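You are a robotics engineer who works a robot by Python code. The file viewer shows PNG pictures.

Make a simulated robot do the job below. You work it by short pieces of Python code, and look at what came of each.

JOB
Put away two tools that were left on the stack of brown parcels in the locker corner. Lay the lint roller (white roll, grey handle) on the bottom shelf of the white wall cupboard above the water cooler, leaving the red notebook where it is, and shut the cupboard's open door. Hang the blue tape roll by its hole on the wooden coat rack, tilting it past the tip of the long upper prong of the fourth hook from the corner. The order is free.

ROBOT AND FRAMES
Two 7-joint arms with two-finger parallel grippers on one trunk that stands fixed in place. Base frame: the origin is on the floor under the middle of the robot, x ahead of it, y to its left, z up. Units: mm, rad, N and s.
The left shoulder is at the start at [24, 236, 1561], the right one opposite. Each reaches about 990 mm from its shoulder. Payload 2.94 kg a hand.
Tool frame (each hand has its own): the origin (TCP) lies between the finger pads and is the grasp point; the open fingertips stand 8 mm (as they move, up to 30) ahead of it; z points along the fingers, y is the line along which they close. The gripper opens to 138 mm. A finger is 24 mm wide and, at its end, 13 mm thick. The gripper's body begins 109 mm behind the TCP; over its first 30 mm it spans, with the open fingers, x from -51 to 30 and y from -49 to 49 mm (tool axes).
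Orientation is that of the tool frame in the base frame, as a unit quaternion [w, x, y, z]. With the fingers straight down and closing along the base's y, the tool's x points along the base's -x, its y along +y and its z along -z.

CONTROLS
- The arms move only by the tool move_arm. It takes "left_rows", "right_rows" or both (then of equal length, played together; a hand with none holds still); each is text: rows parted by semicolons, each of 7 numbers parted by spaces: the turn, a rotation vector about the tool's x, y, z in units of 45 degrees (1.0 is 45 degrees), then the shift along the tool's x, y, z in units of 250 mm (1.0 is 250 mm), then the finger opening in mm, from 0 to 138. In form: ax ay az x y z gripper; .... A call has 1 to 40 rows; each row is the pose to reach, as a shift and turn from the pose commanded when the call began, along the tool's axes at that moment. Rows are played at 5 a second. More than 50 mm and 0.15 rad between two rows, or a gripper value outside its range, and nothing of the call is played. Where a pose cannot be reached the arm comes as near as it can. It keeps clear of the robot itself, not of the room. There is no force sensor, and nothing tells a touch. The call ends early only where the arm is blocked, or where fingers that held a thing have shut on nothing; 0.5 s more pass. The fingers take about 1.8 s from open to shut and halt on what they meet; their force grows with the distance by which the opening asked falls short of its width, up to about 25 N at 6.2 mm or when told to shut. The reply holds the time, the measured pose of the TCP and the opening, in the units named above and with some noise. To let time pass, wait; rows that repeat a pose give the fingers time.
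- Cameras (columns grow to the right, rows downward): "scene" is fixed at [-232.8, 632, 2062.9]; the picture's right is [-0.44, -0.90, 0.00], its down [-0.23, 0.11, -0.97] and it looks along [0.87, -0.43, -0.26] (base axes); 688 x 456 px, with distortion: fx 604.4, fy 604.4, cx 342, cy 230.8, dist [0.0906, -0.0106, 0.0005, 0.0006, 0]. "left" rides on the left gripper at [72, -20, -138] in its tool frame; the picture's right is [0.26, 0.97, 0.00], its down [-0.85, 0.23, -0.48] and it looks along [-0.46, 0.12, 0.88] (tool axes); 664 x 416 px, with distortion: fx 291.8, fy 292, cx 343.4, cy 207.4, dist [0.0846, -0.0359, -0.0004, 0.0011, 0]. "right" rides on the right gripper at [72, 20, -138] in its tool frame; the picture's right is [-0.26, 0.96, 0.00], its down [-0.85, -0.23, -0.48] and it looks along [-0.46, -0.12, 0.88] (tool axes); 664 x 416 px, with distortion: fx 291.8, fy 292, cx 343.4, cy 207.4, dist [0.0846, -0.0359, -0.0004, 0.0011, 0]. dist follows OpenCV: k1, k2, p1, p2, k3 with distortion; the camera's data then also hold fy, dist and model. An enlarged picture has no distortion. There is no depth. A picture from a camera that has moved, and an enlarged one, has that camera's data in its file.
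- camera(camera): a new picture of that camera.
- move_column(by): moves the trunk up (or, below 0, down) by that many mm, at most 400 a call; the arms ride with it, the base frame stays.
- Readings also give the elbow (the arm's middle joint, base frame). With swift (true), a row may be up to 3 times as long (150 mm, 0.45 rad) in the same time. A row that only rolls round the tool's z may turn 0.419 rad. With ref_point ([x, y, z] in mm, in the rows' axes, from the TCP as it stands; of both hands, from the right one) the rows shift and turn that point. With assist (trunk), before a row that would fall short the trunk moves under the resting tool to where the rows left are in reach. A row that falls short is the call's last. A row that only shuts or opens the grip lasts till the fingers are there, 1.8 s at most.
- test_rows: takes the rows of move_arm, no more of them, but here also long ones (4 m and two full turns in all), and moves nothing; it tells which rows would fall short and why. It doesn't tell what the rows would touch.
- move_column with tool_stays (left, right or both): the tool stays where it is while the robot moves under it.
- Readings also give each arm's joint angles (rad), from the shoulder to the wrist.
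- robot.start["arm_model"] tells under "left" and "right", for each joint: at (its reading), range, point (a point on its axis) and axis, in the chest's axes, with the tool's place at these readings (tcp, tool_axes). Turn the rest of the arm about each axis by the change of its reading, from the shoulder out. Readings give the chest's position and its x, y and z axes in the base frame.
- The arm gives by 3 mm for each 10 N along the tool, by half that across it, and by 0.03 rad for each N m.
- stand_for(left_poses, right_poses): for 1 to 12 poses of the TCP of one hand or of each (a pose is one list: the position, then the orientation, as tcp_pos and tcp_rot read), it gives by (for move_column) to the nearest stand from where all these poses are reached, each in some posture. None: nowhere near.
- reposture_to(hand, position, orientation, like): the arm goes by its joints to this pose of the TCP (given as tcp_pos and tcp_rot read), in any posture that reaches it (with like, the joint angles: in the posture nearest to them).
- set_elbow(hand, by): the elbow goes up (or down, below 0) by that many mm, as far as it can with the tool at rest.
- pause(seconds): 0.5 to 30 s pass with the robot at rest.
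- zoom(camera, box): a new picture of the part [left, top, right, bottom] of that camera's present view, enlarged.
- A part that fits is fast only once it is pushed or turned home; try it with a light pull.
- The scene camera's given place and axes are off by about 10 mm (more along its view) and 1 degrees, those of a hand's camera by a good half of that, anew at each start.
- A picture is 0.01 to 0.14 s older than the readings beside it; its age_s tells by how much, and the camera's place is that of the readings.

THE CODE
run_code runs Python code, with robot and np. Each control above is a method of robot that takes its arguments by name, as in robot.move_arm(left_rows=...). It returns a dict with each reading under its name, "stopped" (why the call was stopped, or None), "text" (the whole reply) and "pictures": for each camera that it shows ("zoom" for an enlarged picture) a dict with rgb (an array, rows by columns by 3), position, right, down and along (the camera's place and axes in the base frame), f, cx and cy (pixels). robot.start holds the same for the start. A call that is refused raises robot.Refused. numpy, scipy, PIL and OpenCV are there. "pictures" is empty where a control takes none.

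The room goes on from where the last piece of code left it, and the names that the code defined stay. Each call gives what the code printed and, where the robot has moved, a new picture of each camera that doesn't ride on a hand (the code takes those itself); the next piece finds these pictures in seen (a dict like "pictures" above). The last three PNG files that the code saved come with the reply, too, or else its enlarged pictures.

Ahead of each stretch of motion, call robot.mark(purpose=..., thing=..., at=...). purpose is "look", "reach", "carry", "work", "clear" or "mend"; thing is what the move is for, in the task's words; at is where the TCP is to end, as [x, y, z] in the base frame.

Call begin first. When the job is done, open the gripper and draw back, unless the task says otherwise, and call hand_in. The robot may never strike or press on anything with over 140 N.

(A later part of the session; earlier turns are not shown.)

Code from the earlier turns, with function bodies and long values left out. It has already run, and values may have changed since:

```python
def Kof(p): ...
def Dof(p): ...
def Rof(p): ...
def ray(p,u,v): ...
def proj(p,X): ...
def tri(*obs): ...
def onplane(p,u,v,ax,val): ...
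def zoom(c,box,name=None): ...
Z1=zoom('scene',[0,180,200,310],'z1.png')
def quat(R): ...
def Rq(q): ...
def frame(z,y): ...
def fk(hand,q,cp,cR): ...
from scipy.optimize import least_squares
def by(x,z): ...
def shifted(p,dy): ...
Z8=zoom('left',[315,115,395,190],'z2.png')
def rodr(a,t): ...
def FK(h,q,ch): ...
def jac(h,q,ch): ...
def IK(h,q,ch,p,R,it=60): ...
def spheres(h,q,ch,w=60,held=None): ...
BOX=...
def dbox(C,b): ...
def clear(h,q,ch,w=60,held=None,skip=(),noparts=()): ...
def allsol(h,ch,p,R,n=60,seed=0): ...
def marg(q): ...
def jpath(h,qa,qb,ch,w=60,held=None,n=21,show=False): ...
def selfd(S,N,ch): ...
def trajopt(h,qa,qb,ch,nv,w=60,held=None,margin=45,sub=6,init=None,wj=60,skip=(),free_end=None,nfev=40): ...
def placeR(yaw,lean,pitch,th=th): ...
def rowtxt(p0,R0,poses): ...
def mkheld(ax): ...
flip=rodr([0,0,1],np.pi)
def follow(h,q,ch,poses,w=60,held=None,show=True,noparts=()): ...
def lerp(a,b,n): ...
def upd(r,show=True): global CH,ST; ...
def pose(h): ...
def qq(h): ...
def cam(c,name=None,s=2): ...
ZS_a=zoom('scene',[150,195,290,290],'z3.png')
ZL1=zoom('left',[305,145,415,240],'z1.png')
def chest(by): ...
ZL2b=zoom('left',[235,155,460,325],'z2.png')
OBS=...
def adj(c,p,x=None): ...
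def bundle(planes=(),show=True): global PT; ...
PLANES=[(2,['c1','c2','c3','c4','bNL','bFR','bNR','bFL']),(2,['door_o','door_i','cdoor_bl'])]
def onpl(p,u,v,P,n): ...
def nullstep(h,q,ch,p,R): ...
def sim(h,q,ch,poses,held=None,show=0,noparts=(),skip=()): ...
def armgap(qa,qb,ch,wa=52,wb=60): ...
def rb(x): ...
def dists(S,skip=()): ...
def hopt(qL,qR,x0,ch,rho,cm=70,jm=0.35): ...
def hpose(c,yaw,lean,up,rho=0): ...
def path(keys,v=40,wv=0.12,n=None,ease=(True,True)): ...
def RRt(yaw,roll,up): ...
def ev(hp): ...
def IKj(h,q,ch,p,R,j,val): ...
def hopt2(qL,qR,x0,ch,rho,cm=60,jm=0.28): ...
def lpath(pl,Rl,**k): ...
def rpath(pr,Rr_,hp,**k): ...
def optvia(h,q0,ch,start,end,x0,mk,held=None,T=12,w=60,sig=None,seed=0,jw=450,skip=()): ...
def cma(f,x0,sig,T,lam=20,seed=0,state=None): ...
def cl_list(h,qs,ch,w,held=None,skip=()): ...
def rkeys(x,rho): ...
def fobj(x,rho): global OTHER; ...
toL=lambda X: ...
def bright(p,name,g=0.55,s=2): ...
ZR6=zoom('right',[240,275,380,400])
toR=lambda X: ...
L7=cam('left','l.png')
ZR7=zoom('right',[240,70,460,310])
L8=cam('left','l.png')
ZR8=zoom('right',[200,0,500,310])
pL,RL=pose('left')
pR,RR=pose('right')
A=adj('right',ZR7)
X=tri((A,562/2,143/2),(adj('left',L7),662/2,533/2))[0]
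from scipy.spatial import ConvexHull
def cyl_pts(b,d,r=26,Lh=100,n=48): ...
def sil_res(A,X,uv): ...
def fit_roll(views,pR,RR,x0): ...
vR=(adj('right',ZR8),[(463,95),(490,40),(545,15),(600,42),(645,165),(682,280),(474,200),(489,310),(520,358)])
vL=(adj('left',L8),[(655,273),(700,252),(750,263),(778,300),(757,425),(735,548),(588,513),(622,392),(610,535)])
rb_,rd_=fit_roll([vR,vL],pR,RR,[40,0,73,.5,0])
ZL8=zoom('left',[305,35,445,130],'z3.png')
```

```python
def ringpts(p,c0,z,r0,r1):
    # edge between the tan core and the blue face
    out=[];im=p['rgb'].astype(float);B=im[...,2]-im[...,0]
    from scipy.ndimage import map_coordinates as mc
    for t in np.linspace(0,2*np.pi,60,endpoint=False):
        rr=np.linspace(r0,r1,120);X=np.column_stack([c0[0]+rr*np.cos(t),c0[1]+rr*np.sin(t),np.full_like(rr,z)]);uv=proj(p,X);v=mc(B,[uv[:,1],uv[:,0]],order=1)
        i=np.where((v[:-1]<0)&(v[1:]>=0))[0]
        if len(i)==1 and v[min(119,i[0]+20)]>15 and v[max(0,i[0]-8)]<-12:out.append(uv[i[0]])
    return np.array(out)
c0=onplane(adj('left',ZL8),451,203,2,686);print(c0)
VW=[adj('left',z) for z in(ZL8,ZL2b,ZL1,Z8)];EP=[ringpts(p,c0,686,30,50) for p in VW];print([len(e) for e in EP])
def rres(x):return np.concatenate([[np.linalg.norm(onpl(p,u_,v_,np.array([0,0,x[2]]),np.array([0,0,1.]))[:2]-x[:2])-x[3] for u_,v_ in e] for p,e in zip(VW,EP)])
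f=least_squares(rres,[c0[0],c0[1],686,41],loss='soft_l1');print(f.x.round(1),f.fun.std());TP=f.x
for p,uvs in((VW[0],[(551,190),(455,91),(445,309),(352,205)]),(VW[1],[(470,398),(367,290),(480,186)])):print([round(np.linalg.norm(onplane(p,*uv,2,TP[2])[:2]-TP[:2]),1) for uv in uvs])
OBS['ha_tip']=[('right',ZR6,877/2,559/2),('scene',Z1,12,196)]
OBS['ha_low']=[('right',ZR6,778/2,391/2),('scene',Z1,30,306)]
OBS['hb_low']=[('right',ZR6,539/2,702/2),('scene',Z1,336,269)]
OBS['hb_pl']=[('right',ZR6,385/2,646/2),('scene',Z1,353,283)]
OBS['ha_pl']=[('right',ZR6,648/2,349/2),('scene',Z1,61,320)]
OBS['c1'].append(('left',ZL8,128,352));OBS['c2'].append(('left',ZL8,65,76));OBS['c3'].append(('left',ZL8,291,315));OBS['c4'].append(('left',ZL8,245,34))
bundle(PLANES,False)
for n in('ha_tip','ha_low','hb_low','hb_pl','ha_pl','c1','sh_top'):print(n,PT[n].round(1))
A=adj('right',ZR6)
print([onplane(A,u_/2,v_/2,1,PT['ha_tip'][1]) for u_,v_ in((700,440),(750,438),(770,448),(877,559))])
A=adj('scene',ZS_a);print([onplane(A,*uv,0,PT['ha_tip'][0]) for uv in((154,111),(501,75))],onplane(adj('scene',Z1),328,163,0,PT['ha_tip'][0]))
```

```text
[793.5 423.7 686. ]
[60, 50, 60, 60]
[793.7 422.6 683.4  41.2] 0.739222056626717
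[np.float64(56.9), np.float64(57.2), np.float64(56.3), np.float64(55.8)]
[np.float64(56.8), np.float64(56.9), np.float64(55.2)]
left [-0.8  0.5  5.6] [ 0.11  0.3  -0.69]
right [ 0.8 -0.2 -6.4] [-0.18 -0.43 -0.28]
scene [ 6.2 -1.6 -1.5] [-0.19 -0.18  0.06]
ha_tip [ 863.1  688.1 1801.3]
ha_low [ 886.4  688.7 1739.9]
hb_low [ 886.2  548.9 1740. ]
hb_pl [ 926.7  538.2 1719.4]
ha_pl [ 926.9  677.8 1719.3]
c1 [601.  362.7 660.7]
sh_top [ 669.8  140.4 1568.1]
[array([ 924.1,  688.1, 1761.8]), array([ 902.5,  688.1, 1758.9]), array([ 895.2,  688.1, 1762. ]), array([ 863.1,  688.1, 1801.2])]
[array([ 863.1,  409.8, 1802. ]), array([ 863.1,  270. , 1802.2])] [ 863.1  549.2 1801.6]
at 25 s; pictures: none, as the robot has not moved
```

```python
def RH(yaw,down,lean=0):return placeR(yaw,lean,0,np.radians(90-down))
gR=np.array([-3,-.5,6.]);dR=np.array([.508,-.044,.86]);heldR=[[*(gR+dR*s),r] for s,r in((-28,15),(0,17),(50,13),(100,28),(130,28),(160,31))]
BOX['rack']=[926,960,198,900,1695,1800]
for yaw,beta in((0,35),(15,35)):
    Rt=RH(yaw,90-beta);Gt=np.array([793.7,422.6,683.5])
    PL=path([(pL,RL,85),([720,500,1050],lerp((pL,RL),(Gt,Rt),2)[0][1],125),(Gt-70*Rt[:,2]+[15,0,20],Rt,138),(Gt,Rt,138)],v=44)
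    a=sim('left',qq('left'),CH,PL,show=4,noparts=['finger']);print(a[1:])
    PL2=path([(Gt,Rt,113),(Gt+[-10,0,90],Rt,113),([830,440,1150],RH(10,25),113),([790,410,1570],RH(0,0),113)],v=44)
    a=sim('left',a[0][-1],CH,PL2,show=4,noparts=['finger']);print(a[1:])
    a=sim('left',a[0][-1],chest(-100),path([([790,410,1810],RH(0,0),113),([830,410,1795],RH(0,0),113),([870,410,1750],RH(0,-10),113),([895,410,1726],RH(0,-33),113)]),show=1,noparts=['finger']);print(a[1:])
print('right')
KR=[(pR,RR,20),([525,245,1395],RH(70,19),20),([440,170,1370],RH(78,28),20),([372,30,1425],RH(72,30),20),([385,-30,1530],RH(45,28),20),([490,15,1570],RH(20,24),20)]
OTHER=spheres('left',qq('left'),CH,85)[0][:16];b=sim('right',qq('right'),CH,path(KR),held=heldR,show=1);OTHER=None
```

```text
[2.41 0.44 1.99 0.98 0.9  1.83 0.32] 0.17 0 [ 626.  442. 1333.] [ 347.  237. 1465.] (65, 'locker', 'fore')
[2.28 0.47 2.13 1.15 1.04 1.58 0.62] 0.42 0 [ 672.  482. 1213.] [ 376.  258. 1428.] (51, 'locker', 'fore')
[2.09 0.42 2.23 1.33 1.37 1.36 0.86] 0.33 0 [ 715.  500. 1072.] [ 416.  258. 1358.] (58, 'locker', 'fore')
[1.89 0.24 2.26 1.52 1.84 1.26 1.08] 0.31 0 [737. 480. 955.] [ 444.  212. 1266.] (72, 'locker', 'fore')
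[ 1.68 -0.01  2.25  1.58  2.29  1.13  1.44] 0.32 0 [752. 438. 848.] [ 437.  150. 1159.] (74, 'bottle', 'upper')
[ 1.36 -0.01  2.2   1.18  2.5   0.87  1.66] 0.36 0 [789. 423. 698.] [ 415.  184. 1046.] (74, 'cooler', 'upper')
[1.33 0.   2.2  1.11 2.5  0.83 1.68] 0.36 0 [794. 423. 684.] [ 412.  194. 1037.] (72, 'parcels', 'cam')
((50, 'locker', 'fore'), 0.17, 0)
[ 1.36 -0.01  2.19  1.17  2.5   0.87  1.67] 0.37 0 [791. 423. 698.] [ 415.  186. 1045.] (75, 'cooler', 'upper')
[ 1.62 -0.07  2.16  1.51  2.4   1.06  1.68] 0.33 0 [789. 425. 854.] [ 429.  136. 1133.] (67, 'bottle', 'upper')
[ 1.83 -0.09  2.16  1.66  2.52  1.02  1.65] 0.31 0 [ 817.  435. 1021.] [ 425.  106. 1208.] (45, 'bottle', 'upper')
[ 2.04 -0.06  2.16  1.7   2.59  0.97  1.6 ] 0.27 0 [ 830.  440. 1190.] [ 410.   95. 1287.] (47, 'bottle', 'upper')
[2.23 0.01 2.11 1.67 2.53 0.99 1.62] 0.33 0 [ 821.  432. 1359.] [ 384.  100. 1364.] (69, 'bottle', 'upper')
[2.39 0.12 2.04 1.53 2.44 1.04 1.68] 0.42 0 [ 799.  416. 1527.] [ 353.  123. 1430.] (71, 'door', 'fore')
[2.43 0.16 2.02 1.47 2.42 1.06 1.7 ] 0.45 0 [ 790.  410. 1570.] [ 344.  133. 1447.] (59, 'door', 'fore')
((43, 'bottle', 'upper'), 0.27, 0)
[2.3  0.2  2.08 1.3  2.41 0.96 1.73] 0.45 0 [ 802.  410. 1807.] [ 327.  158. 1679.] (12, 'knob', 'fore')
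[2.26 0.22 2.09 1.22 2.43 0.91 1.74] 0.44 0 [ 824.  410. 1798.] [ 337.  170. 1669.] (15, 'knob', 'fore')
[2.2  0.22 2.14 1.17 2.55 0.85 1.64] 0.31 0 [ 850.  410. 1775.] [ 351.  174. 1650.] (6, 'knob', 'upper')
[2.15 0.21 2.23 1.15 2.78 0.8  1.43] 0.08 0 [ 868.  410. 1753.] [ 362.  173. 1631.] (-2, 'door', 'upper')
[2.23 0.31 2.57 1.11 2.86 0.74 1.02] 0.0 5 [ 878.  410. 1742.] [ 348.  198. 1660.] (11, 'knob', 'upper')
[2.18 0.35 2.57 1.04 2.86 0.79 1.02] 0.0 28 [ 887.  410. 1733.] [ 359.  216. 1647.] (9, 'knob', 'upper')
[2.13 0.38 2.57 0.96 2.86 0.84 1.02] 0.0 50 [ 893.  410. 1728.] [ 367.  234. 1634.] (16, 'knob', 'upper')
[2.1  0.41 2.57 0.91 2.86 0.87 1.01] 0.0 64 [ 895.  410. 1726.] [ 372.  246. 1625.] (24, 'knob', 'upper')
[2.09 0.42 2.57 0.89 2.86 0.89 1.01] 0.0 72 [ 895.  410. 1726.] [ 373.  251. 1622.] (29, 'knob', 'upper')
((-2, 'door', 'upper'), 0.0, 72)
[2.41 0.44 1.99 0.98 0.9  1.83 0.32] 0.17 0 [ 626.  442. 1335.] [ 346.  236. 1466.] (65, 'locker', 'fore')
[2.32 0.45 2.11 1.17 1.02 1.58 0.63] 0.42 0 [ 666.  478. 1229.] [ 370.  248. 1437.] (52, 'locker', 'fore')
[2.16 0.4  2.21 1.37 1.3  1.34 0.88] 0.35 0 [ 706.  498. 1105.] [ 405.  244. 1382.] (57, 'locker', 'fore')
[1.96 0.24 2.25 1.55 1.75 1.2  1.1 ] 0.31 0 [732. 489. 986.] [ 437.  204. 1294.] (71, 'locker', 'fore')
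[ 1.79 -0.    2.24  1.66  2.15  1.09  1.47] 0.33 0 [745. 451. 902.] [ 436.  139. 1203.] (65, 'bottle', 'upper')
[ 1.56 -0.15  2.25  1.48  2.43  0.8   1.87] 0.25 0 [769. 412. 767.] [ 415.  114. 1101.] (58, 'bottle', 'upper')
[ 1.36 -0.06  2.2   1.15  2.44  0.66  1.96] 0.34 0 [794. 423. 684.] [ 410.  167. 1042.] (59, 'cooler', 'upper')
((50, 'bottle', 'upper'), 0.17, 0)
[ 1.39 -0.08  2.2   1.21  2.44  0.69  1.95] 0.32 0 [791. 423. 698.] [ 411.  159. 1050.] (57, 'cooler', 'upper')
[ 1.67 -0.12  2.2   1.54  2.35  0.88  1.9 ] 0.28 0 [789. 425. 854.] [ 423.  112. 1144.] (51, 'bottle', 'upper')
[ 1.86 -0.11  2.19  1.67  2.51  0.93  1.71] 0.29 0 [ 817.  435. 1021.] [ 421.   97. 1216.] (41, 'bottle', 'upper')
[ 2.05 -0.05  2.17  1.7   2.59  0.98  1.58] 0.28 0 [ 830.  440. 1190.] [ 410.   96. 1291.] (48, 'bottle', 'upper')
[2.24 0.03 2.12 1.66 2.53 1.02 1.58] 0.34 0 [ 821.  432. 1359.] [ 385.  105. 1368.] (73, 'bottle', 'upper')
[2.4  0.13 2.05 1.52 2.44 1.05 1.66] 0.42 0 [ 799.  416. 1527.] [ 352.  126. 1433.] (71, 'door', 'fore')
[2.44 0.16 2.03 1.47 2.41 1.06 1.69] 0.45 0 [ 790.  410. 1570.] [ 342.  133. 1449.] (58, 'door', 'fore')
((41, 'bottle', 'upper'), 0.27, 0)
[2.3  0.2  2.09 1.3  2.41 0.95 1.72] 0.45 0 [ 802.  410. 1807.] [ 326.  158. 1681.] (13, 'knob', 'fore')
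[2.26 0.22 2.1  1.22 2.42 0.91 1.74] 0.44 0 [ 824.  410. 1798.] [ 336.  170. 1671.] (15, 'knob', 'fore')
[2.2  0.22 2.15 1.17 2.55 0.85 1.64] 0.31 0 [ 850.  410. 1775.] [ 350.  174. 1651.] (6, 'knob', 'upper')
[2.15 0.21 2.23 1.15 2.78 0.8  1.42] 0.08 0 [ 868.  410. 1753.] [ 362.  173. 1631.] (-2, 'door', 'upper')
[2.23 0.31 2.57 1.11 2.86 0.74 1.02] 0.0 5 [ 878.  410. 1742.] [ 348.  198. 1660.] (11, 'knob', 'upper')
[2.18 0.35 2.57 1.04 2.86 0.79 1.02] 0.0 28 [ 887.  410. 1733.] [ 359.  216. 1647.] (9, 'knob', 'upper')
[2.13 0.38 2.57 0.96 2.86 0.84 1.02] 0.0 50 [ 893.  410. 1728.] [ 367.  234. 1634.] (16, 'knob', 'upper')
[2.1  0.41 2.57 0.91 2.86 0.87 1.01] 0.0 64 [ 895.  410. 1726.] [ 372.  246. 1625.] (24, 'knob', 'upper')
[2.09 0.42 2.57 0.89 2.86 0.89 1.01] 0.0 72 [ 895.  410. 1726.] [ 373.  251. 1622.] (29, 'knob', 'upper')
((-2, 'door', 'upper'), 0.0, 72)
right
[ 2.69  0.52 -2.04  1.66  1.96  0.13  0.69] 0.27 0 [ 572.  316. 1383.] [ 265. -190. 1530.] (53, 'door', 'wrist')
[ 2.7   0.59 -2.03  1.73  1.96  0.11  0.67] 0.26 0 [ 559.  293. 1389.] [ 260. -217. 1537.] (52, 'bottle', 'wrist')
[ 2.71  0.71 -1.99  1.84  1.94  0.07  0.66] 0.26 0 [ 538.  261. 1394.] [ 254. -259. 1540.] (48, 'other', 'body')
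[ 2.66  0.83 -1.9   1.94  1.87 -0.02  0.67] 0.3 0 [ 512.  232. 1393.] [ 257. -305. 1532.] (47, 'bottle', 'body')
[ 2.43  0.94 -1.56  2.01  1.86 -0.3   0.56] 0.5 0 [ 483.  209. 1383.] [ 301. -357. 1483.] (41, 'bottle', 'body')
[ 2.36  1.   -1.43  2.07  2.   -0.43  0.41] 0.45 0 [ 454.  185. 1372.] [ 304. -381. 1469.] (39, 'bottle', 'body')
[ 2.37  1.09 -1.4   2.15  2.04 -0.47  0.4 ] 0.36 0 [ 430.  155. 1371.] [ 287. -411. 1465.] (39, 'bottle', 'body')
[ 2.38  1.19 -1.36  2.22  2.1  -0.51  0.4 ] 0.3 0 [ 410.  123. 1379.] [ 265. -440. 1461.] (46, 'bottle', 'body')
[ 2.4   1.29 -1.31  2.26  2.18 -0.57  0.38] 0.26 0 [ 392.   91. 1390.] [ 241. -467. 1455.] (60, 'bottle', 'body')
[ 2.42  1.37 -1.27  2.27  2.27 -0.66  0.35] 0.25 0 [ 378.   58. 1406.] [ 218. -490. 1447.] (80, 'bottle', 'finger')
[ 2.45  1.44 -1.23  2.24  2.34 -0.76  0.35] 0.27 0 [ 372.   27. 1428.] [ 198. -506. 1442.] (78, 'bottle', 'finger')
[ 2.52  1.47 -1.24  2.2   2.31 -0.85  0.43] 0.31 0 [ 374.    3. 1457.] [ 180. -512. 1445.] (60, 'bottle', 'held')
[ 2.59  1.48 -1.26  2.17  2.25 -0.93  0.56] 0.35 0 [ 376.  -14. 1485.] [ 168. -511. 1451.] (40, 'bottle', 'held')
[ 2.63  1.46 -1.24  2.14  2.17 -1.01  0.69] 0.34 0 [ 380.  -25. 1508.] [ 164. -506. 1459.] (20, 'bottle', 'held')
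[ 2.64  1.42 -1.22  2.11  2.07 -1.1   0.83] 0.32 0 [ 384.  -30. 1528.] [ 167. -496. 1468.] (3, 'bottle', 'held')
[ 2.65  1.36 -1.2   2.08  1.96 -1.18  0.96] 0.32 0 [ 396.  -28. 1543.] [ 176. -479. 1480.] (-4, 'bottle', 'held')
[ 2.64  1.28 -1.21  2.03  1.84 -1.25  1.06] 0.32 0 [ 422.  -19. 1556.] [ 191. -455. 1495.] (6, 'bottle', 'held')
[ 2.63  1.17 -1.24  1.97  1.72 -1.31  1.16] 0.33 0 [ 455.   -5. 1565.] [ 210. -423. 1508.] (17, 'bottle', 'held')
[ 2.62  1.1  -1.27  1.91  1.64 -1.35  1.21] 0.35 0 [ 478.    8. 1569.] [ 223. -399. 1516.] (22, 'bottle', 'held')
[ 2.61  1.06 -1.27  1.89  1.6  -1.37  1.24] 0.35 0 [ 490.   15. 1570.] [ 231. -386. 1518.] (24, 'bottle', 'held')
at 25 s; pictures: none, as the robot has not moved
```

```python
Gt=np.array([793.7,422.6,683.5])
for nm,F,j7 in(('camtop',flip,2.5),('camunder',np.eye(3),-0.4)):
    print('=====',nm)
    for yaw in(0,20):
        for j3 in(0.0,0.6):
            qb=IKj('left',[0.9,.25,.3,.8,.3,-.9,j7],CH,Gt-90*RH(yaw,55)[:,2]+[20,0,20],RH(yaw,55)@F,2,j3);qg=IK('left',qb,CH,Gt,RH(yaw,55)@F)
            print(yaw,j3,qb.round(2),jpath('left',qq('left'),qb,CH,110),qg[0].round(2),round(qg[1]),clear('left',qg[0],CH,noparts=['finger']))
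    qb=IKj('left',[0.9,.25,.3,.8,.3,-.9,j7],CH,Gt,RH(10,55)@F,2,0.3)
    PL2=path([(Gt,RH(10,55)@F,113),(Gt+[-10,0,90],RH(10,55)@F,113),([820,430,1150],RH(5,25)@F,113),([790,410,1570],RH(0,0)@F,113)],v=44)
    a=sim('left',qb,CH,PL2,show=4,noparts=['finger']);print(a[1:])
    a=sim('left',a[0][-1],chest(-100),path([([790,410,1810],RH(0,0)@F,113),([830,410,1795],RH(0,0)@F,113),([870,410,1750],RH(0,-10)@F,113),([895,410,1726],RH(0,-33)@F,113)]),show=1,noparts=['finger']);print(a[1:])
qb=IKj('left',[0.9,.25,.3,.8,.3,-.9,2.5],CH,Gt-90*RH(10,55)[:,2]+[20,0,20],RH(10,55)@flip,2,.4);print(jpath('left',qq('left'),qb,CH,110,show=True,n=11))
```

```text
===== camtop
0 0.0 [ 0.66  0.21  0.29  1.37  0.16 -1.36  3.  ] ((5, 'wall', 'finger'), 351, 0) [ 0.72  0.23  0.27  1.    0.17 -1.05  2.98] 0 (84, 'parcels', 'body')
0 0.6 [ 0.79  0.04  0.6   1.33 -0.06 -1.37  2.77] ((-4, 'wall', 'finger'), 319, 0) [ 0.81  0.1   0.59  0.96 -0.03 -1.05  2.78] 0 (84, 'parcels', 'body')
20 0.0 [ 0.96 -0.18  0.89  1.26 -0.56 -1.18  3.  ] ((-16, 'wall', 'finger'), 273, 0) [ 1.05 -0.09  1.17  0.86 -0.7  -0.83  3.  ] 0 (64, 'cooler', 'upper')
20 0.6 [ 0.96 -0.18  0.89  1.26 -0.56 -1.18  3.  ] ((-16, 'wall', 'finger'), 273, 0) [ 1.05 -0.09  1.17  0.86 -0.7  -0.83  3.  ] 0 (64, 'cooler', 'upper')
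[ 0.88 -0.01  0.76  0.99 -0.29 -1.03  2.91] 0.09 0 [791. 423. 698.] [342. 222. 927.] (99, 'parcels', 'body')
[ 1.09 -0.11  0.98  1.3  -0.46 -1.31  2.71] 0.29 0 [788. 423. 854.] [378. 170. 983.] (47, 'cooler', 'upper')
[ 1.21 -0.09  0.94  1.5  -0.36 -1.38  2.62] 0.31 0 [ 810.  428. 1021.] [ 400.  164. 1023.] (47, 'cooler', 'upper')
[ 1.35 -0.01  0.89  1.58 -0.26 -1.42  2.6 ] 0.4 0 [ 820.  430. 1190.] [ 425.  176. 1079.] (88, 'cooler', 'upper')
[ 1.56  0.1   0.85  1.52 -0.22 -1.44  2.63] 0.37 0 [ 813.  424. 1359.] [ 445.  191. 1164.] (98, 'locker', 'wrist')
[ 1.81  0.21  0.84  1.34 -0.22 -1.4   2.65] 0.35 0 [ 797.  414. 1526.] [ 441.  201. 1272.] (82, 'locker', 'wrist')
[ 1.89  0.24  0.85  1.27 -0.24 -1.37  2.65] 0.35 0 [ 790.  410. 1570.] [ 434.  202. 1304.] (78, 'locker', 'wrist')
((41, 'cooler', 'upper'), 0.09, 0)
[ 1.82  0.25  0.89  1.1  -0.24 -1.23  2.66] 0.34 0 [ 802.  410. 1807.] [ 399.  212. 1555.] (12, 'door', 'upper')
[ 1.82  0.26  0.9   1.01 -0.24 -1.15  2.66] 0.35 0 [ 824.  410. 1798.] [ 399.  217. 1557.] (17, 'door', 'upper')
[ 1.77  0.24  0.92  1.   -0.19 -1.05  2.62] 0.38 0 [ 850.  410. 1775.] [ 405.  218. 1536.] (19, 'door', 'upper')
[ 1.7   0.2   0.95  1.05 -0.08 -0.93  2.54] 0.47 0 [ 868.  410. 1753.] [ 411.  211. 1504.] (25, 'door', 'upper')
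[ 1.64  0.18  0.96  1.08  0.04 -0.82  2.44] 0.56 0 [ 878.  410. 1742.] [ 414.  210. 1480.] (39, 'door', 'upper')
[ 1.59  0.17  0.96  1.09  0.2  -0.72  2.33] 0.57 0 [ 887.  410. 1733.] [ 416.  213. 1460.] (56, 'door', 'upper')
[ 1.54  0.18  0.93  1.08  0.4  -0.62  2.21] 0.58 0 [ 893.  410. 1728.] [ 417.  221. 1440.] (76, 'door', 'upper')
[ 1.5   0.19  0.9   1.08  0.56 -0.56  2.11] 0.59 0 [ 895.  410. 1726.] [ 417.  229. 1427.] (92, 'door', 'upper')
[ 1.48  0.2   0.88  1.07  0.66 -0.53  2.05] 0.6 0 [ 895.  410. 1726.] [ 417.  234. 1421.] (100, 'door', 'upper')
((12, 'door', 'upper'), 0.34, 0)
===== camunder
0 0.0 [ 0.59  0.43  0.    1.41  0.37 -1.3   0.11] ((14, 'wall', 'finger'), 392, 0) [ 0.66  0.39 -0.05  1.04  0.37 -1.    0.05] 0 (72, 'parcels', 'cam')
0 0.6 [ 0.79  0.04  0.6   1.33 -0.07 -1.37 -0.37] ((2, 'wall', 'finger'), 319, 0) [ 0.81  0.1   0.59  0.96 -0.03 -1.05 -0.36] 0 (72, 'parcels', 'cam')
20 0.0 [ 0.64  0.29  0.    1.36  0.03 -1.35  0.47] ((-7, 'wall', 'finger'), 362, 0) [ 0.69  0.29 -0.03  0.99  0.04 -1.03  0.49] 0 (72, 'parcels', 'cam')
20 0.6 [ 0.82 -0.08  0.6   1.29 -0.39 -1.26  0.02] ((-11, 'wall', 'finger'), 292, 0) [ 0.84  0.02  0.6   0.91 -0.37 -0.97  0.12] 0 (72, 'parcels', 'cam')
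[ 0.72  0.16  0.3   1.04 -0.02 -1.07  0.04] 0.57 0 [791. 423. 698.] [312. 284. 900.] (87, 'parcels', 'cam')
[ 0.78  0.18  0.33  1.38 -0.01 -1.42  0.01] 0.58 0 [788. 423. 854.] [330. 285. 917.] (149, 'locker', 'fore')
[ 0.88  0.23  0.35  1.57  0.04 -1.45 -0.03] 0.55 0 [ 810.  428. 1021.] [358. 294. 949.] (140, 'locker', 'wrist')
[ 1.04  0.31  0.37  1.64  0.1  -1.45 -0.06] 0.56 0 [ 820.  430. 1190.] [ 395.  307. 1006.] (117, 'locker', 'wrist')
[ 1.27  0.4   0.37  1.58  0.15 -1.46 -0.06] 0.55 0 [ 813.  424. 1359.] [ 430.  316. 1097.] (98, 'locker', 'wrist')
[ 1.54  0.5   0.34  1.42  0.19 -1.41 -0.06] 0.59 0 [ 797.  414. 1526.] [ 442.  318. 1209.] (82, 'locker', 'wrist')
[ 1.62  0.52  0.33  1.35  0.2  -1.39 -0.06] 0.62 0 [ 790.  410. 1570.] [ 440.  317. 1241.] (78, 'locker', 'wrist')
((78, 'locker', 'wrist'), 0.54, 0)
[ 1.57  0.5   0.31  1.18  0.2  -1.25 -0.08] 0.76 0 [ 802.  410. 1807.] [ 406.  313. 1496.] (87, 'locker', 'wrist')
[ 1.58  0.5   0.3   1.1   0.2  -1.18 -0.09] 0.83 0 [ 824.  410. 1798.] [ 406.  312. 1498.] (104, 'locker', 'wrist')
[ 1.53  0.48  0.31  1.08  0.21 -1.05 -0.1 ] 0.88 0 [ 850.  410. 1775.] [ 409.  310. 1477.] (108, 'lhandle', 'upper')
[ 1.44  0.44  0.33  1.11  0.22 -0.89 -0.12] 0.84 0 [ 868.  410. 1753.] [ 412.  307. 1441.] (98, 'lhandle', 'upper')
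[ 1.39  0.41  0.34  1.11  0.25 -0.73 -0.16] 0.81 0 [ 878.  410. 1742.] [ 411.  305. 1417.] (96, 'lhandle', 'upper')
[ 1.35  0.4   0.34  1.1   0.29 -0.57 -0.21] 0.8 0 [ 887.  410. 1733.] [ 410.  304. 1400.] (96, 'lhandle', 'upper')
[ 1.32  0.39  0.32  1.07  0.38 -0.41 -0.27] 0.8 0 [ 893.  410. 1728.] [ 408.  306. 1388.] (94, 'lhandle', 'upper')
[ 1.3   0.41  0.29  1.04  0.46 -0.29 -0.31] 0.81 0 [ 895.  410. 1726.] [ 406.  312. 1382.] (88, 'lhandle', 'upper')
[ 1.29  0.42  0.26  1.03  0.51 -0.23 -0.33] 0.82 0 [ 895.  410. 1726.] [ 405.  316. 1379.] (84, 'lhandle', 'upper')
((84, 'lhandle', 'upper'), 0.76, 0)
0.0 [ 622.  436. 1345.] [ 0.04  0.02 -1.  ] [ 349.  231. 1463.] (69, 'locker', 'fore') 0
0.1 [ 628.  567. 1303.] [-0.05  0.45 -0.89] [ 386.  230. 1414.] (86, 'locker', 'fore') 132
0.2 [ 620.  672. 1313.] [-0.15  0.79 -0.59] [ 416.  230. 1360.] (96, 'locker', 'finger') 237
0.3 [ 630.  731. 1356.] [-0.16  0.97 -0.18] [ 437.  231. 1302.] (106, 'locker', 'finger') 295
0.4 [ 673.  738. 1400.] [-0.01  0.97  0.23] [ 448.  233. 1241.] (137, 'locker', 'fore') 311
0.5 [ 748.  701. 1407.] [0.28 0.83 0.48] [ 450.  235. 1178.] (123, 'wall', 'finger') 300
0.6 [ 831.  637. 1355.] [0.61 0.61 0.5 ] [ 442.  236. 1116.] (47, 'wall', 'finger') 289
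0.7 [ 893.  565. 1242.] [0.88 0.38 0.29] [ 424.  236. 1055.] (0, 'wall', 'finger') 274
0.8 [ 908.  500. 1087.] [ 0.98  0.21 -0.08] [396. 236. 998.] (0, 'wall', 'finger') 228
0.9 [863. 449. 922.] [ 0.86  0.11 -0.49] [360. 233. 947.] (52, 'wall', 'finger') 135
1.0 [763. 414. 777.] [ 0.56  0.1  -0.82] [316. 229. 902.] (91, 'parcels', 'finger') 0
((0, 'wall', 'finger'), 311, 0)
at 25 s; pictures: none, as the robot has not moved
```

```python
Rt=RH(12,55);Pt=Gt+[-38,-8,85]
qb=IKj('left',[0.9,.25,.3,.8,.1,-.9,0],CH,Pt,Rt,2,.3);print(qb.round(2))
for init in([1.7,.2,1.9,1.2,1.2,0.2,.5],[1.7,.2,1.9,1.2,0,0,0],[1.7,.2,1.9,1.2,-.8,-0.3,0]):
    Q,c=trajopt('left',qq('left'),qb,CH,1,w=110,sub=8,margin=60,init=[init]);print(round(c),Q[1].round(2))
for a_,b_ in zip(Q[:-1],Q[1:]):print(jpath('left',a_,b_,CH,110,show=True,n=7))
def rk(x):return [(pR,RR,20),(x[0:3],RH(*x[3:5]),20),(x[5:8],RH(*x[8:10]),20),(x[10:13],RH(*x[13:15]),20),([480,10,1590],RH(20,24),20)]
OTHER=spheres('left',qq('left'),CH,85)[0][:16]
def fo(x):
    P=path(rk(x),v=45,wv=.2,ease=(0,0));b=sim('right',qq('right'),CH,P,held=heldR)
    ln=np.linalg.norm(np.diff([pR]+[p[0] for p in P],axis=0),axis=1).sum();jl=np.linalg.norm(np.diff([qq('right')]+b[0],axis=0),axis=1).sum()
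    sd=min(selfd(*spheres('right',q,CH),CH).min() for q in b[0][1::2])
    return(-min(b[1][0],b[2]*300,sd+30)+b[3]+.05*ln+3*jl+sum(max(0,20-a) for a in x[4::5]),b[1:],round(ln),round(sd))
CS2=cma(fo,[440,170,1375,75,25,360,10,1450,75,27,380,-35,1560,50,25],[12,12,12,4,3]*3,35);OTHER=None
print(CS2[2][0],CS2[2][1].round())
```

```text
[ 0.66  0.12  0.3   1.37 -0.06 -1.33  0.07]
65393 [ 1.37 -0.02  1.88  1.32  0.89 -0.61 -0.3 ]
65272 [ 1.31 -0.07  1.73  1.03 -0.41  0.59  0.25]
65272 [ 1.31 -0.07  1.73  1.03 -0.41  0.59  0.25]
0.0 [ 622.  436. 1345.] [ 0.04  0.02 -1.  ] [ 349.  231. 1463.] (69, 'locker', 'fore') 0
0.17 [ 625.  517. 1259.] [-0.19  0.38 -0.9 ] [ 393.  217. 1402.] (103, 'locker', 'finger') 40
0.33 [ 619.  588. 1207.] [-0.36  0.68 -0.63] [ 425.  205. 1333.] (104, 'locker', 'finger') 86
0.5 [ 627.  638. 1175.] [-0.38  0.88 -0.28] [ 443.  196. 1258.] (110, 'bottle', 'upper') 113
0.67 [ 657.  661. 1137.] [-0.22  0.97  0.05] [ 446.  188. 1182.] (102, 'bottle', 'upper') 108
0.83 [ 699.  659. 1070.] [0.07 0.97 0.23] [ 434.  179. 1107.] (100, 'bottle', 'upper') 70
1.0 [731. 639. 961.] [0.38 0.9  0.21] [ 408.  171. 1037.] (58, 'cooler', 'upper') 0
((58, 'cooler', 'upper'), 113, 0)
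0.0 [731. 639. 961.] [0.38 0.9  0.21] [ 408.  171. 1037.] (58, 'cooler', 'upper') 0
0.17 [770. 658. 973.] [0.58 0.8  0.15] [ 398.  192. 1009.] (67, 'cooler', 'upper') 45
0.33 [806. 647. 973.] [0.74 0.67 0.05] [384. 212. 982.] (85, 'cooler', 'upper') 77
0.5 [833. 609. 953.] [ 0.86  0.5  -0.12] [367. 230. 956.] (57, 'wall', 'finger') 100
0.67 [840. 550. 909.] [ 0.88  0.34 -0.34] [345. 246. 930.] (53, 'wall', 'finger') 102
0.83 [816. 481. 844.] [ 0.78  0.2  -0.59] [320. 261. 905.] (83, 'wall', 'finger') 70
1.0 [756. 415. 768.] [ 0.56  0.12 -0.82] [290. 274. 882.] (83, 'parcels', 'finger') 0
((53, 'wall', 'finger'), 102, 0)
(np.float64(-13.848866342761278), ((44, 'bottle', 'cam'), 0.25, 0), 456, 135) [ 482.  139. 1431.   64.   24.  437.   51. 1527.   51.   23.  450.   21. 1581.   44.   21.]
at 25 s; pictures: none, as the robot has not moved
```

```python
KR=[(pR,RR,20),([482,141,1428],RH(64,24),20),([432,48,1522],RH(52,24),20),([455,12,1590],RH(32,24),20)]
OTHER=spheres('left',qq('left'),CH,85)[0][:16]
print(sim('right',qq('right'),CH,path(KR,v=10,wv=.04),held=heldR)[1:])
PR=path(KR,v=32,wv=.09);b=sim('right',qq('right'),CH,PR,held=heldR,show=2);OTHER=None
rr=rowtxt(pR,RR,PR);t=robot.test_rows(right_rows=rr)['text'];print(t)
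if t.startswith('every') and b[1][0]>25:
    robot.mark(purpose='carry',thing='lint roller',at=[455,12,1590])
    upd(robot.move_arm(right_rows=rr))
    R9=cam('right','r.png');ZR9=zoom('right',[200,0,500,310]);bright(ZR9,'z2.png')
    for h in('left','right'):print(clear(h,qq(h),CH))
```

```text
((30, 'bottle', 'held'), 0.23, 0)
[ 2.69  0.51 -2.04  1.65  1.95  0.12  0.7 ] 0.28 0 [ 573.  318. 1379.] [ 266. -187. 1529.] (54, 'door', 'wrist')
[ 2.72  0.65 -2.02  1.8   1.97  0.07  0.67] 0.25 0 [ 550.  273. 1383.] [ 253. -236. 1541.] (51, 'other', 'body')
[ 2.73  0.82 -1.96  1.93  1.93 -0.05  0.68] 0.24 0 [ 523.  220. 1396.] [ 239. -299. 1543.] (47, 'bottle', 'body')
[ 2.68  1.   -1.81  2.04  1.89 -0.24  0.69] 0.29 0 [ 497.  170. 1415.] [ 235. -364. 1526.] (45, 'bottle', 'cam')
[ 2.65  1.14 -1.66  2.1   1.94 -0.43  0.67] 0.32 0 [ 471.  122. 1440.] [ 221. -414. 1508.] (61, 'door', 'body')
[ 2.65  1.24 -1.53  2.12  1.96 -0.61  0.73] 0.31 0 [ 446.   82. 1478.] [ 203. -444. 1497.] (54, 'door', 'held')
[ 2.66  1.28 -1.4   2.07  1.96 -0.82  0.81] 0.31 0 [ 432.   47. 1524.] [ 192. -456. 1493.] (49, 'door', 'finger')
[ 2.66  1.25 -1.32  1.98  1.88 -1.03  0.93] 0.31 0 [ 438.   23. 1562.] [ 195. -444. 1501.] (31, 'bottle', 'held')
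[ 2.65  1.18 -1.26  1.9   1.79 -1.2   1.02] 0.32 0 [ 451.   13. 1586.] [ 206. -423. 1510.] (41, 'bottle', 'held')
[ 2.63  1.16 -1.24  1.89  1.76 -1.24  1.04] 0.33 0 [ 455.   12. 1590.] [ 211. -418. 1511.] (44, 'bottle', 'held')
every row is in reach
time: 29.1
left_tcp_pos: [621.3, 436.0, 1345.3]
left_tcp_rot: [0.005, 0.827, 0.561, 0.023]
left_width: 84.7
left_joint angles: [2.393, 0.419, 1.922, 0.969, 0.934, 1.883, 0.267]
left_elbow: [347.3, 232.4, 1463.2]
right_tcp_pos: [458.0, 10.0, 1590.5]
right_tcp_rot: [0.523, -0.232, 0.806, 0.151]
right_width: 29.9
right_joint angles: [2.646, 1.161, -1.26, 1.883, 1.77, -1.222, 1.035]
right_elbow: [209.0, -418.9, 1513.2]
right joints allow a turn about the tool's z of: [1.92, -4.014]
trunk travel left (down, up): [-351.0, 384.0]
chest position: [29.6, -0.0, 1180.2]
chest axes: [[0.9964, 0.0, -0.0849], [0.0, 1.0, -0.0001], [0.0849, 0.0001, 0.9964]]
stopped: None
(68, 'locker', 'fore')
(59, 'door', 'finger')
at 29 s; pictures: scene, r.png, z2.png
```

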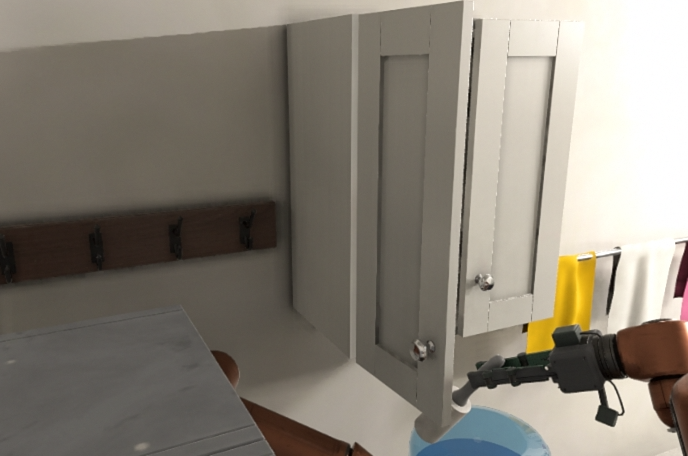

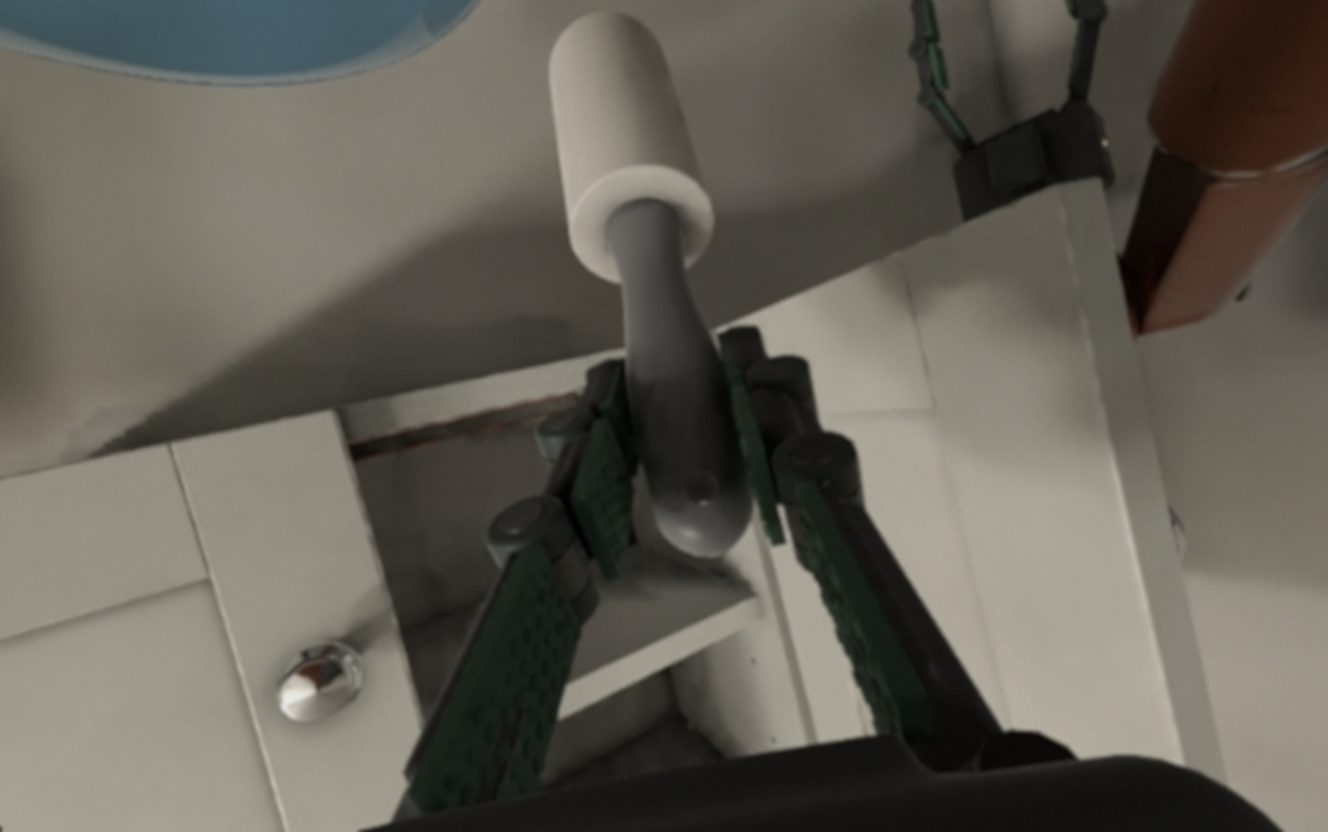

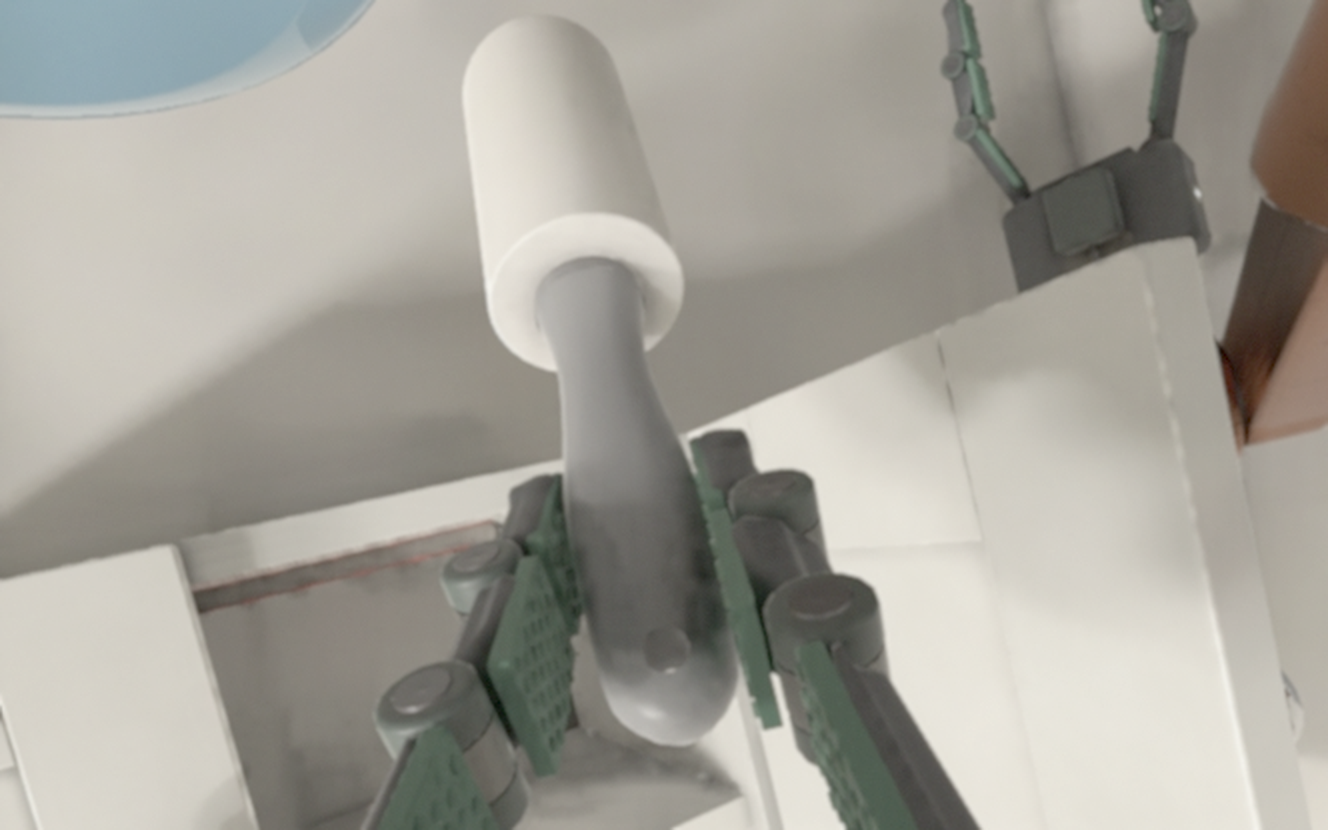

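```python
ST9=ST;ZR9b=zoom('right',[160,170,420,380],'z1.png')
A=adj('right',R9);print('mid',onplane(A,752/2,597/2,1,140.3),onplane(A,760/2,618/2,1,140.3),'back',onplane(A,668/2,672/2,1,140.3))
A=adj('right',ZR9);print('nb',onplane(A,300/2,590/2,0,716),onplane(A,300/2,566/2,0,716),onplane(A,497/2,521/2,0,718),'shelf',onplane(A,300/2,565/2,0,670),onplane(A,300/2,515/2,0,670))
BOX['wall'][0]=925
Q,c=trajopt('left',qq('left'),qb,CH,1,w=90,sub=8,margin=60,init=[Q[1]]);BOX['wall'][0]=945
print(Q[1].round(2));js=[jpath('left',a_,b_,CH,90) for a_,b_ in zip(Q[:-1],Q[1:])];print(js)
p1,R1_,_,_=FK('left',Q[1],CH);print(p1)
if min(j[0][0] for j in js)>45:
    robot.mark(purpose='reach',thing='blue tape roll',at=Gt.round().tolist())
    upd(robot.reposture_to(hand='left',position=p1.tolist(),orientation=quat(R1_),like=Q[1].tolist()))
    L10=cam('left','l.png')
```

```text
mid [ 690.5  140.3 1749.1] [ 686.3  140.3 1764.2] back [ 936.7  140.3 1895.8]
nb [ 716.   -42.  1580.3] [ 716.   -39.3 1569.5] [ 718.    57.9 1570.5] shelf [ 670.   -41.1 1570.3] [ 670.   -36.  1550.1]
[ 1.06 -0.13  1.51  1.08 -0.41  0.67  0.25]
[((54, 'cooler', 'upper'), 129, 0), ((58, 'cooler', 'upper'), 120, 0)]
[679.98756238 638.60382502 930.4414817 ]
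Traceback (most recent call last):
  File "code55", line 11, in <module>
    upd(robot.reposture_to(hand='left',position=p1.tolist(),orientation=quat(R1_),like=Q[1].tolist()))
        ~~~~~~~~~~~~~~~~~~^^^^^^^^^^^^^^^^^^^^^^^^^^^^^^^^^^^^^^^^^^^^^^^^^^^^^^^^^^^^^^^^^^^^^^^^^^^
Refused: it found no way there; nothing moved
at 29 s; pictures: scene, z1.png
```

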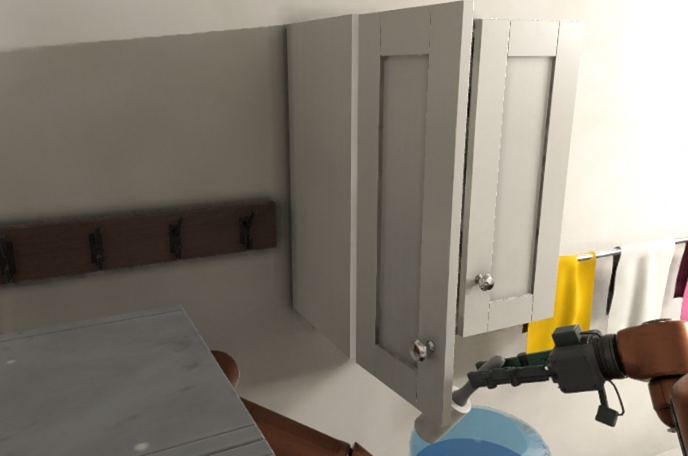

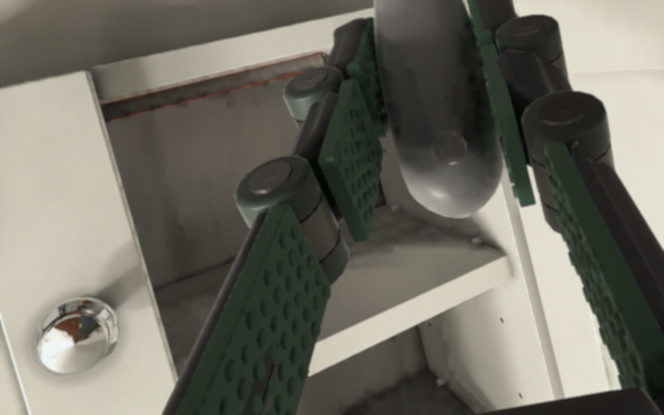

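```python
BOX['mid']=[685,960,-330,158,1748,1766];BOX['bottom']=[669,960,-330,158,1550,1569];BOX['notebook']=[712,920,-95,59,1569,1581]
pL,RL=pose('left')
Q5,c=trajopt('left',qq('left'),qb,CH,5,w=110,sub=3,margin=60,init=[Q[0]+(Q[1]-Q[0])*t for t in(1/3,2/3,1)]+[Q[1]+(Q[2]-Q[1])*t for t in(1/3,2/3)])
KL=[(pL,RL,85)]+[(*FK('left',q,CH)[:2],w) for q,w in zip(Q5[1:],(90,100,110,120,130,138))]
for q,k in zip(Q5,KL):print(q.round(2),k[0].round(),k[1][:,2].round(2),k[1][:,0].round(2))
PL=path(KL,v=44,wv=.135);print(len(PL));a=sim('left',qq('left'),CH,PL,show=2);print(a[1:])
print(robot.test_rows(left_rows=rowtxt(pL,RL,PL[:40]))['text'])
```

```text
[2.39 0.42 1.92 0.97 0.93 1.88 0.27] [ 621.  436. 1345.] [ 0.04  0.02 -1.  ] [0.37 0.93 0.03]
[2.02 0.15 1.64 0.87 0.81 1.64 0.04] [ 684.  474. 1241.] [-0.2   0.66 -0.72] [0.69 0.62 0.37]
[ 1.61 -0.02  1.37  0.83  0.63  1.32 -0.02] [ 745.  509. 1138.] [-0.12  0.98 -0.13] [0.95 0.15 0.26]
[ 1.19 -0.06  1.08  0.83  0.39  0.92  0.03] [ 797.  538. 1036.] [0.29 0.89 0.34] [ 0.95 -0.24 -0.19]
[ 0.84 -0.13  0.87  1.15  0.04  0.26  0.13] [816. 515. 937.] [0.79 0.55 0.27] [ 0.55 -0.44 -0.71]
[ 0.65 -0.06  0.59  1.38 -0.14 -0.54  0.16] [808. 472. 846.] [ 0.92  0.28 -0.28] [-0.16 -0.39 -0.91]
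[ 0.66  0.12  0.3   1.37 -0.06 -1.33  0.07] [754. 414. 770.] [ 0.56  0.12 -0.82] [-0.8  -0.17 -0.57]
37
[2.4  0.43 1.98 0.94 0.87 1.85 0.29] 0.16 0 [ 625.  438. 1340.] [ 347.  232. 1465.] (78, 'locker', 'fore')
[2.35 0.39 2.02 0.87 0.72 1.77 0.27] 0.24 0 [ 641.  448. 1313.] [ 363.  222. 1445.] (82, 'door', 'upper')
[2.26 0.31 2.01 0.83 0.61 1.68 0.23] 0.33 0 [ 661.  460. 1280.] [ 385.  202. 1411.] (88, 'door', 'fore')
[2.15 0.23 1.97 0.81 0.52 1.59 0.18] 0.42 0 [ 682.  473. 1245.] [ 405.  183. 1370.] (111, 'door', 'fore')
[2.04 0.16 1.93 0.78 0.42 1.5  0.15] 0.51 0 [ 702.  485. 1210.] [ 422.  169. 1322.] (97, 'bottle', 'fore')
[1.91 0.09 1.87 0.74 0.32 1.41 0.15] 0.49 0 [ 723.  497. 1176.] [ 433.  161. 1271.] (79, 'bottle', 'fore')
[1.78 0.04 1.81 0.72 0.21 1.31 0.15] 0.44 0 [ 743.  508. 1141.] [ 438.  156. 1217.] (69, 'bottle', 'fore')
[1.64 0.   1.73 0.69 0.09 1.21 0.17] 0.41 0 [ 763.  521. 1106.] [ 438.  160. 1164.] (71, 'bottle', 'fore')
[ 1.49 -0.01  1.64  0.65 -0.03  1.12  0.21] 0.4 0 [ 782.  533. 1071.] [ 432.  173. 1112.] (76, 'wall', 'cam')
[ 1.37 -0.04  1.56  0.71 -0.16  0.97  0.25] 0.36 0 [ 797.  538. 1035.] [ 418.  173. 1065.] (77, 'cooler', 'upper')
[ 1.25 -0.11  1.49  0.83 -0.33  0.76  0.32] 0.29 0 [807. 534. 999.] [ 397.  161. 1023.] (45, 'cooler', 'upper')
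[ 1.12 -0.16  1.37  0.94 -0.5   0.56  0.44] 0.24 0 [813. 524. 965.] [371. 156. 982.] (38, 'cooler', 'upper')
[ 0.95 -0.17  1.16  1.04 -0.67  0.36  0.62] 0.23 0 [816. 512. 929.] [336. 166. 936.] (65, 'cooler', 'upper')
[ 0.73 -0.11  0.82  1.14 -0.82  0.08  0.89] 0.29 0 [814. 498. 895.] [291. 197. 888.] (83, 'wall', 'finger')
[ 0.49  0.19  0.21  1.25 -0.62 -0.34  1.14] 0.59 0 [810. 483. 865.] [237. 308. 854.] (83, 'wall', 'finger')
[ 0.46  0.42 -0.09  1.36 -0.23 -0.64  1.  ] 0.82 0 [804. 465. 834.] [227. 381. 871.] (55, 'locker', 'upper')
[ 0.49  0.54 -0.23  1.44  0.07 -0.88  0.84] 0.94 0 [789. 446. 807.] [234. 418. 894.] (18, 'locker', 'upper')
[ 0.54  0.61 -0.31  1.47  0.3  -1.11  0.7 ] 0.9 0 [767. 425. 782.] [250. 434. 915.] (2, 'locker', 'upper')
[ 0.58  0.62 -0.35  1.46  0.39 -1.23  0.63] 0.78 0 [754. 414. 770.] [262. 435. 925.] (1, 'locker', 'upper')
((1, 'locker', 'upper'), 0.16, 0)
left hand would fall short: row 26, 30, 31, 32, 33, 34, 35, 36, 37 (row 26: the arm is stretched; short by 15.0 mm and 4.939 rad; another posture of the arm reaches the last pose; with assist the robot looks for a place from which the rows are in reach)
at 29 s; pictures: scene
```

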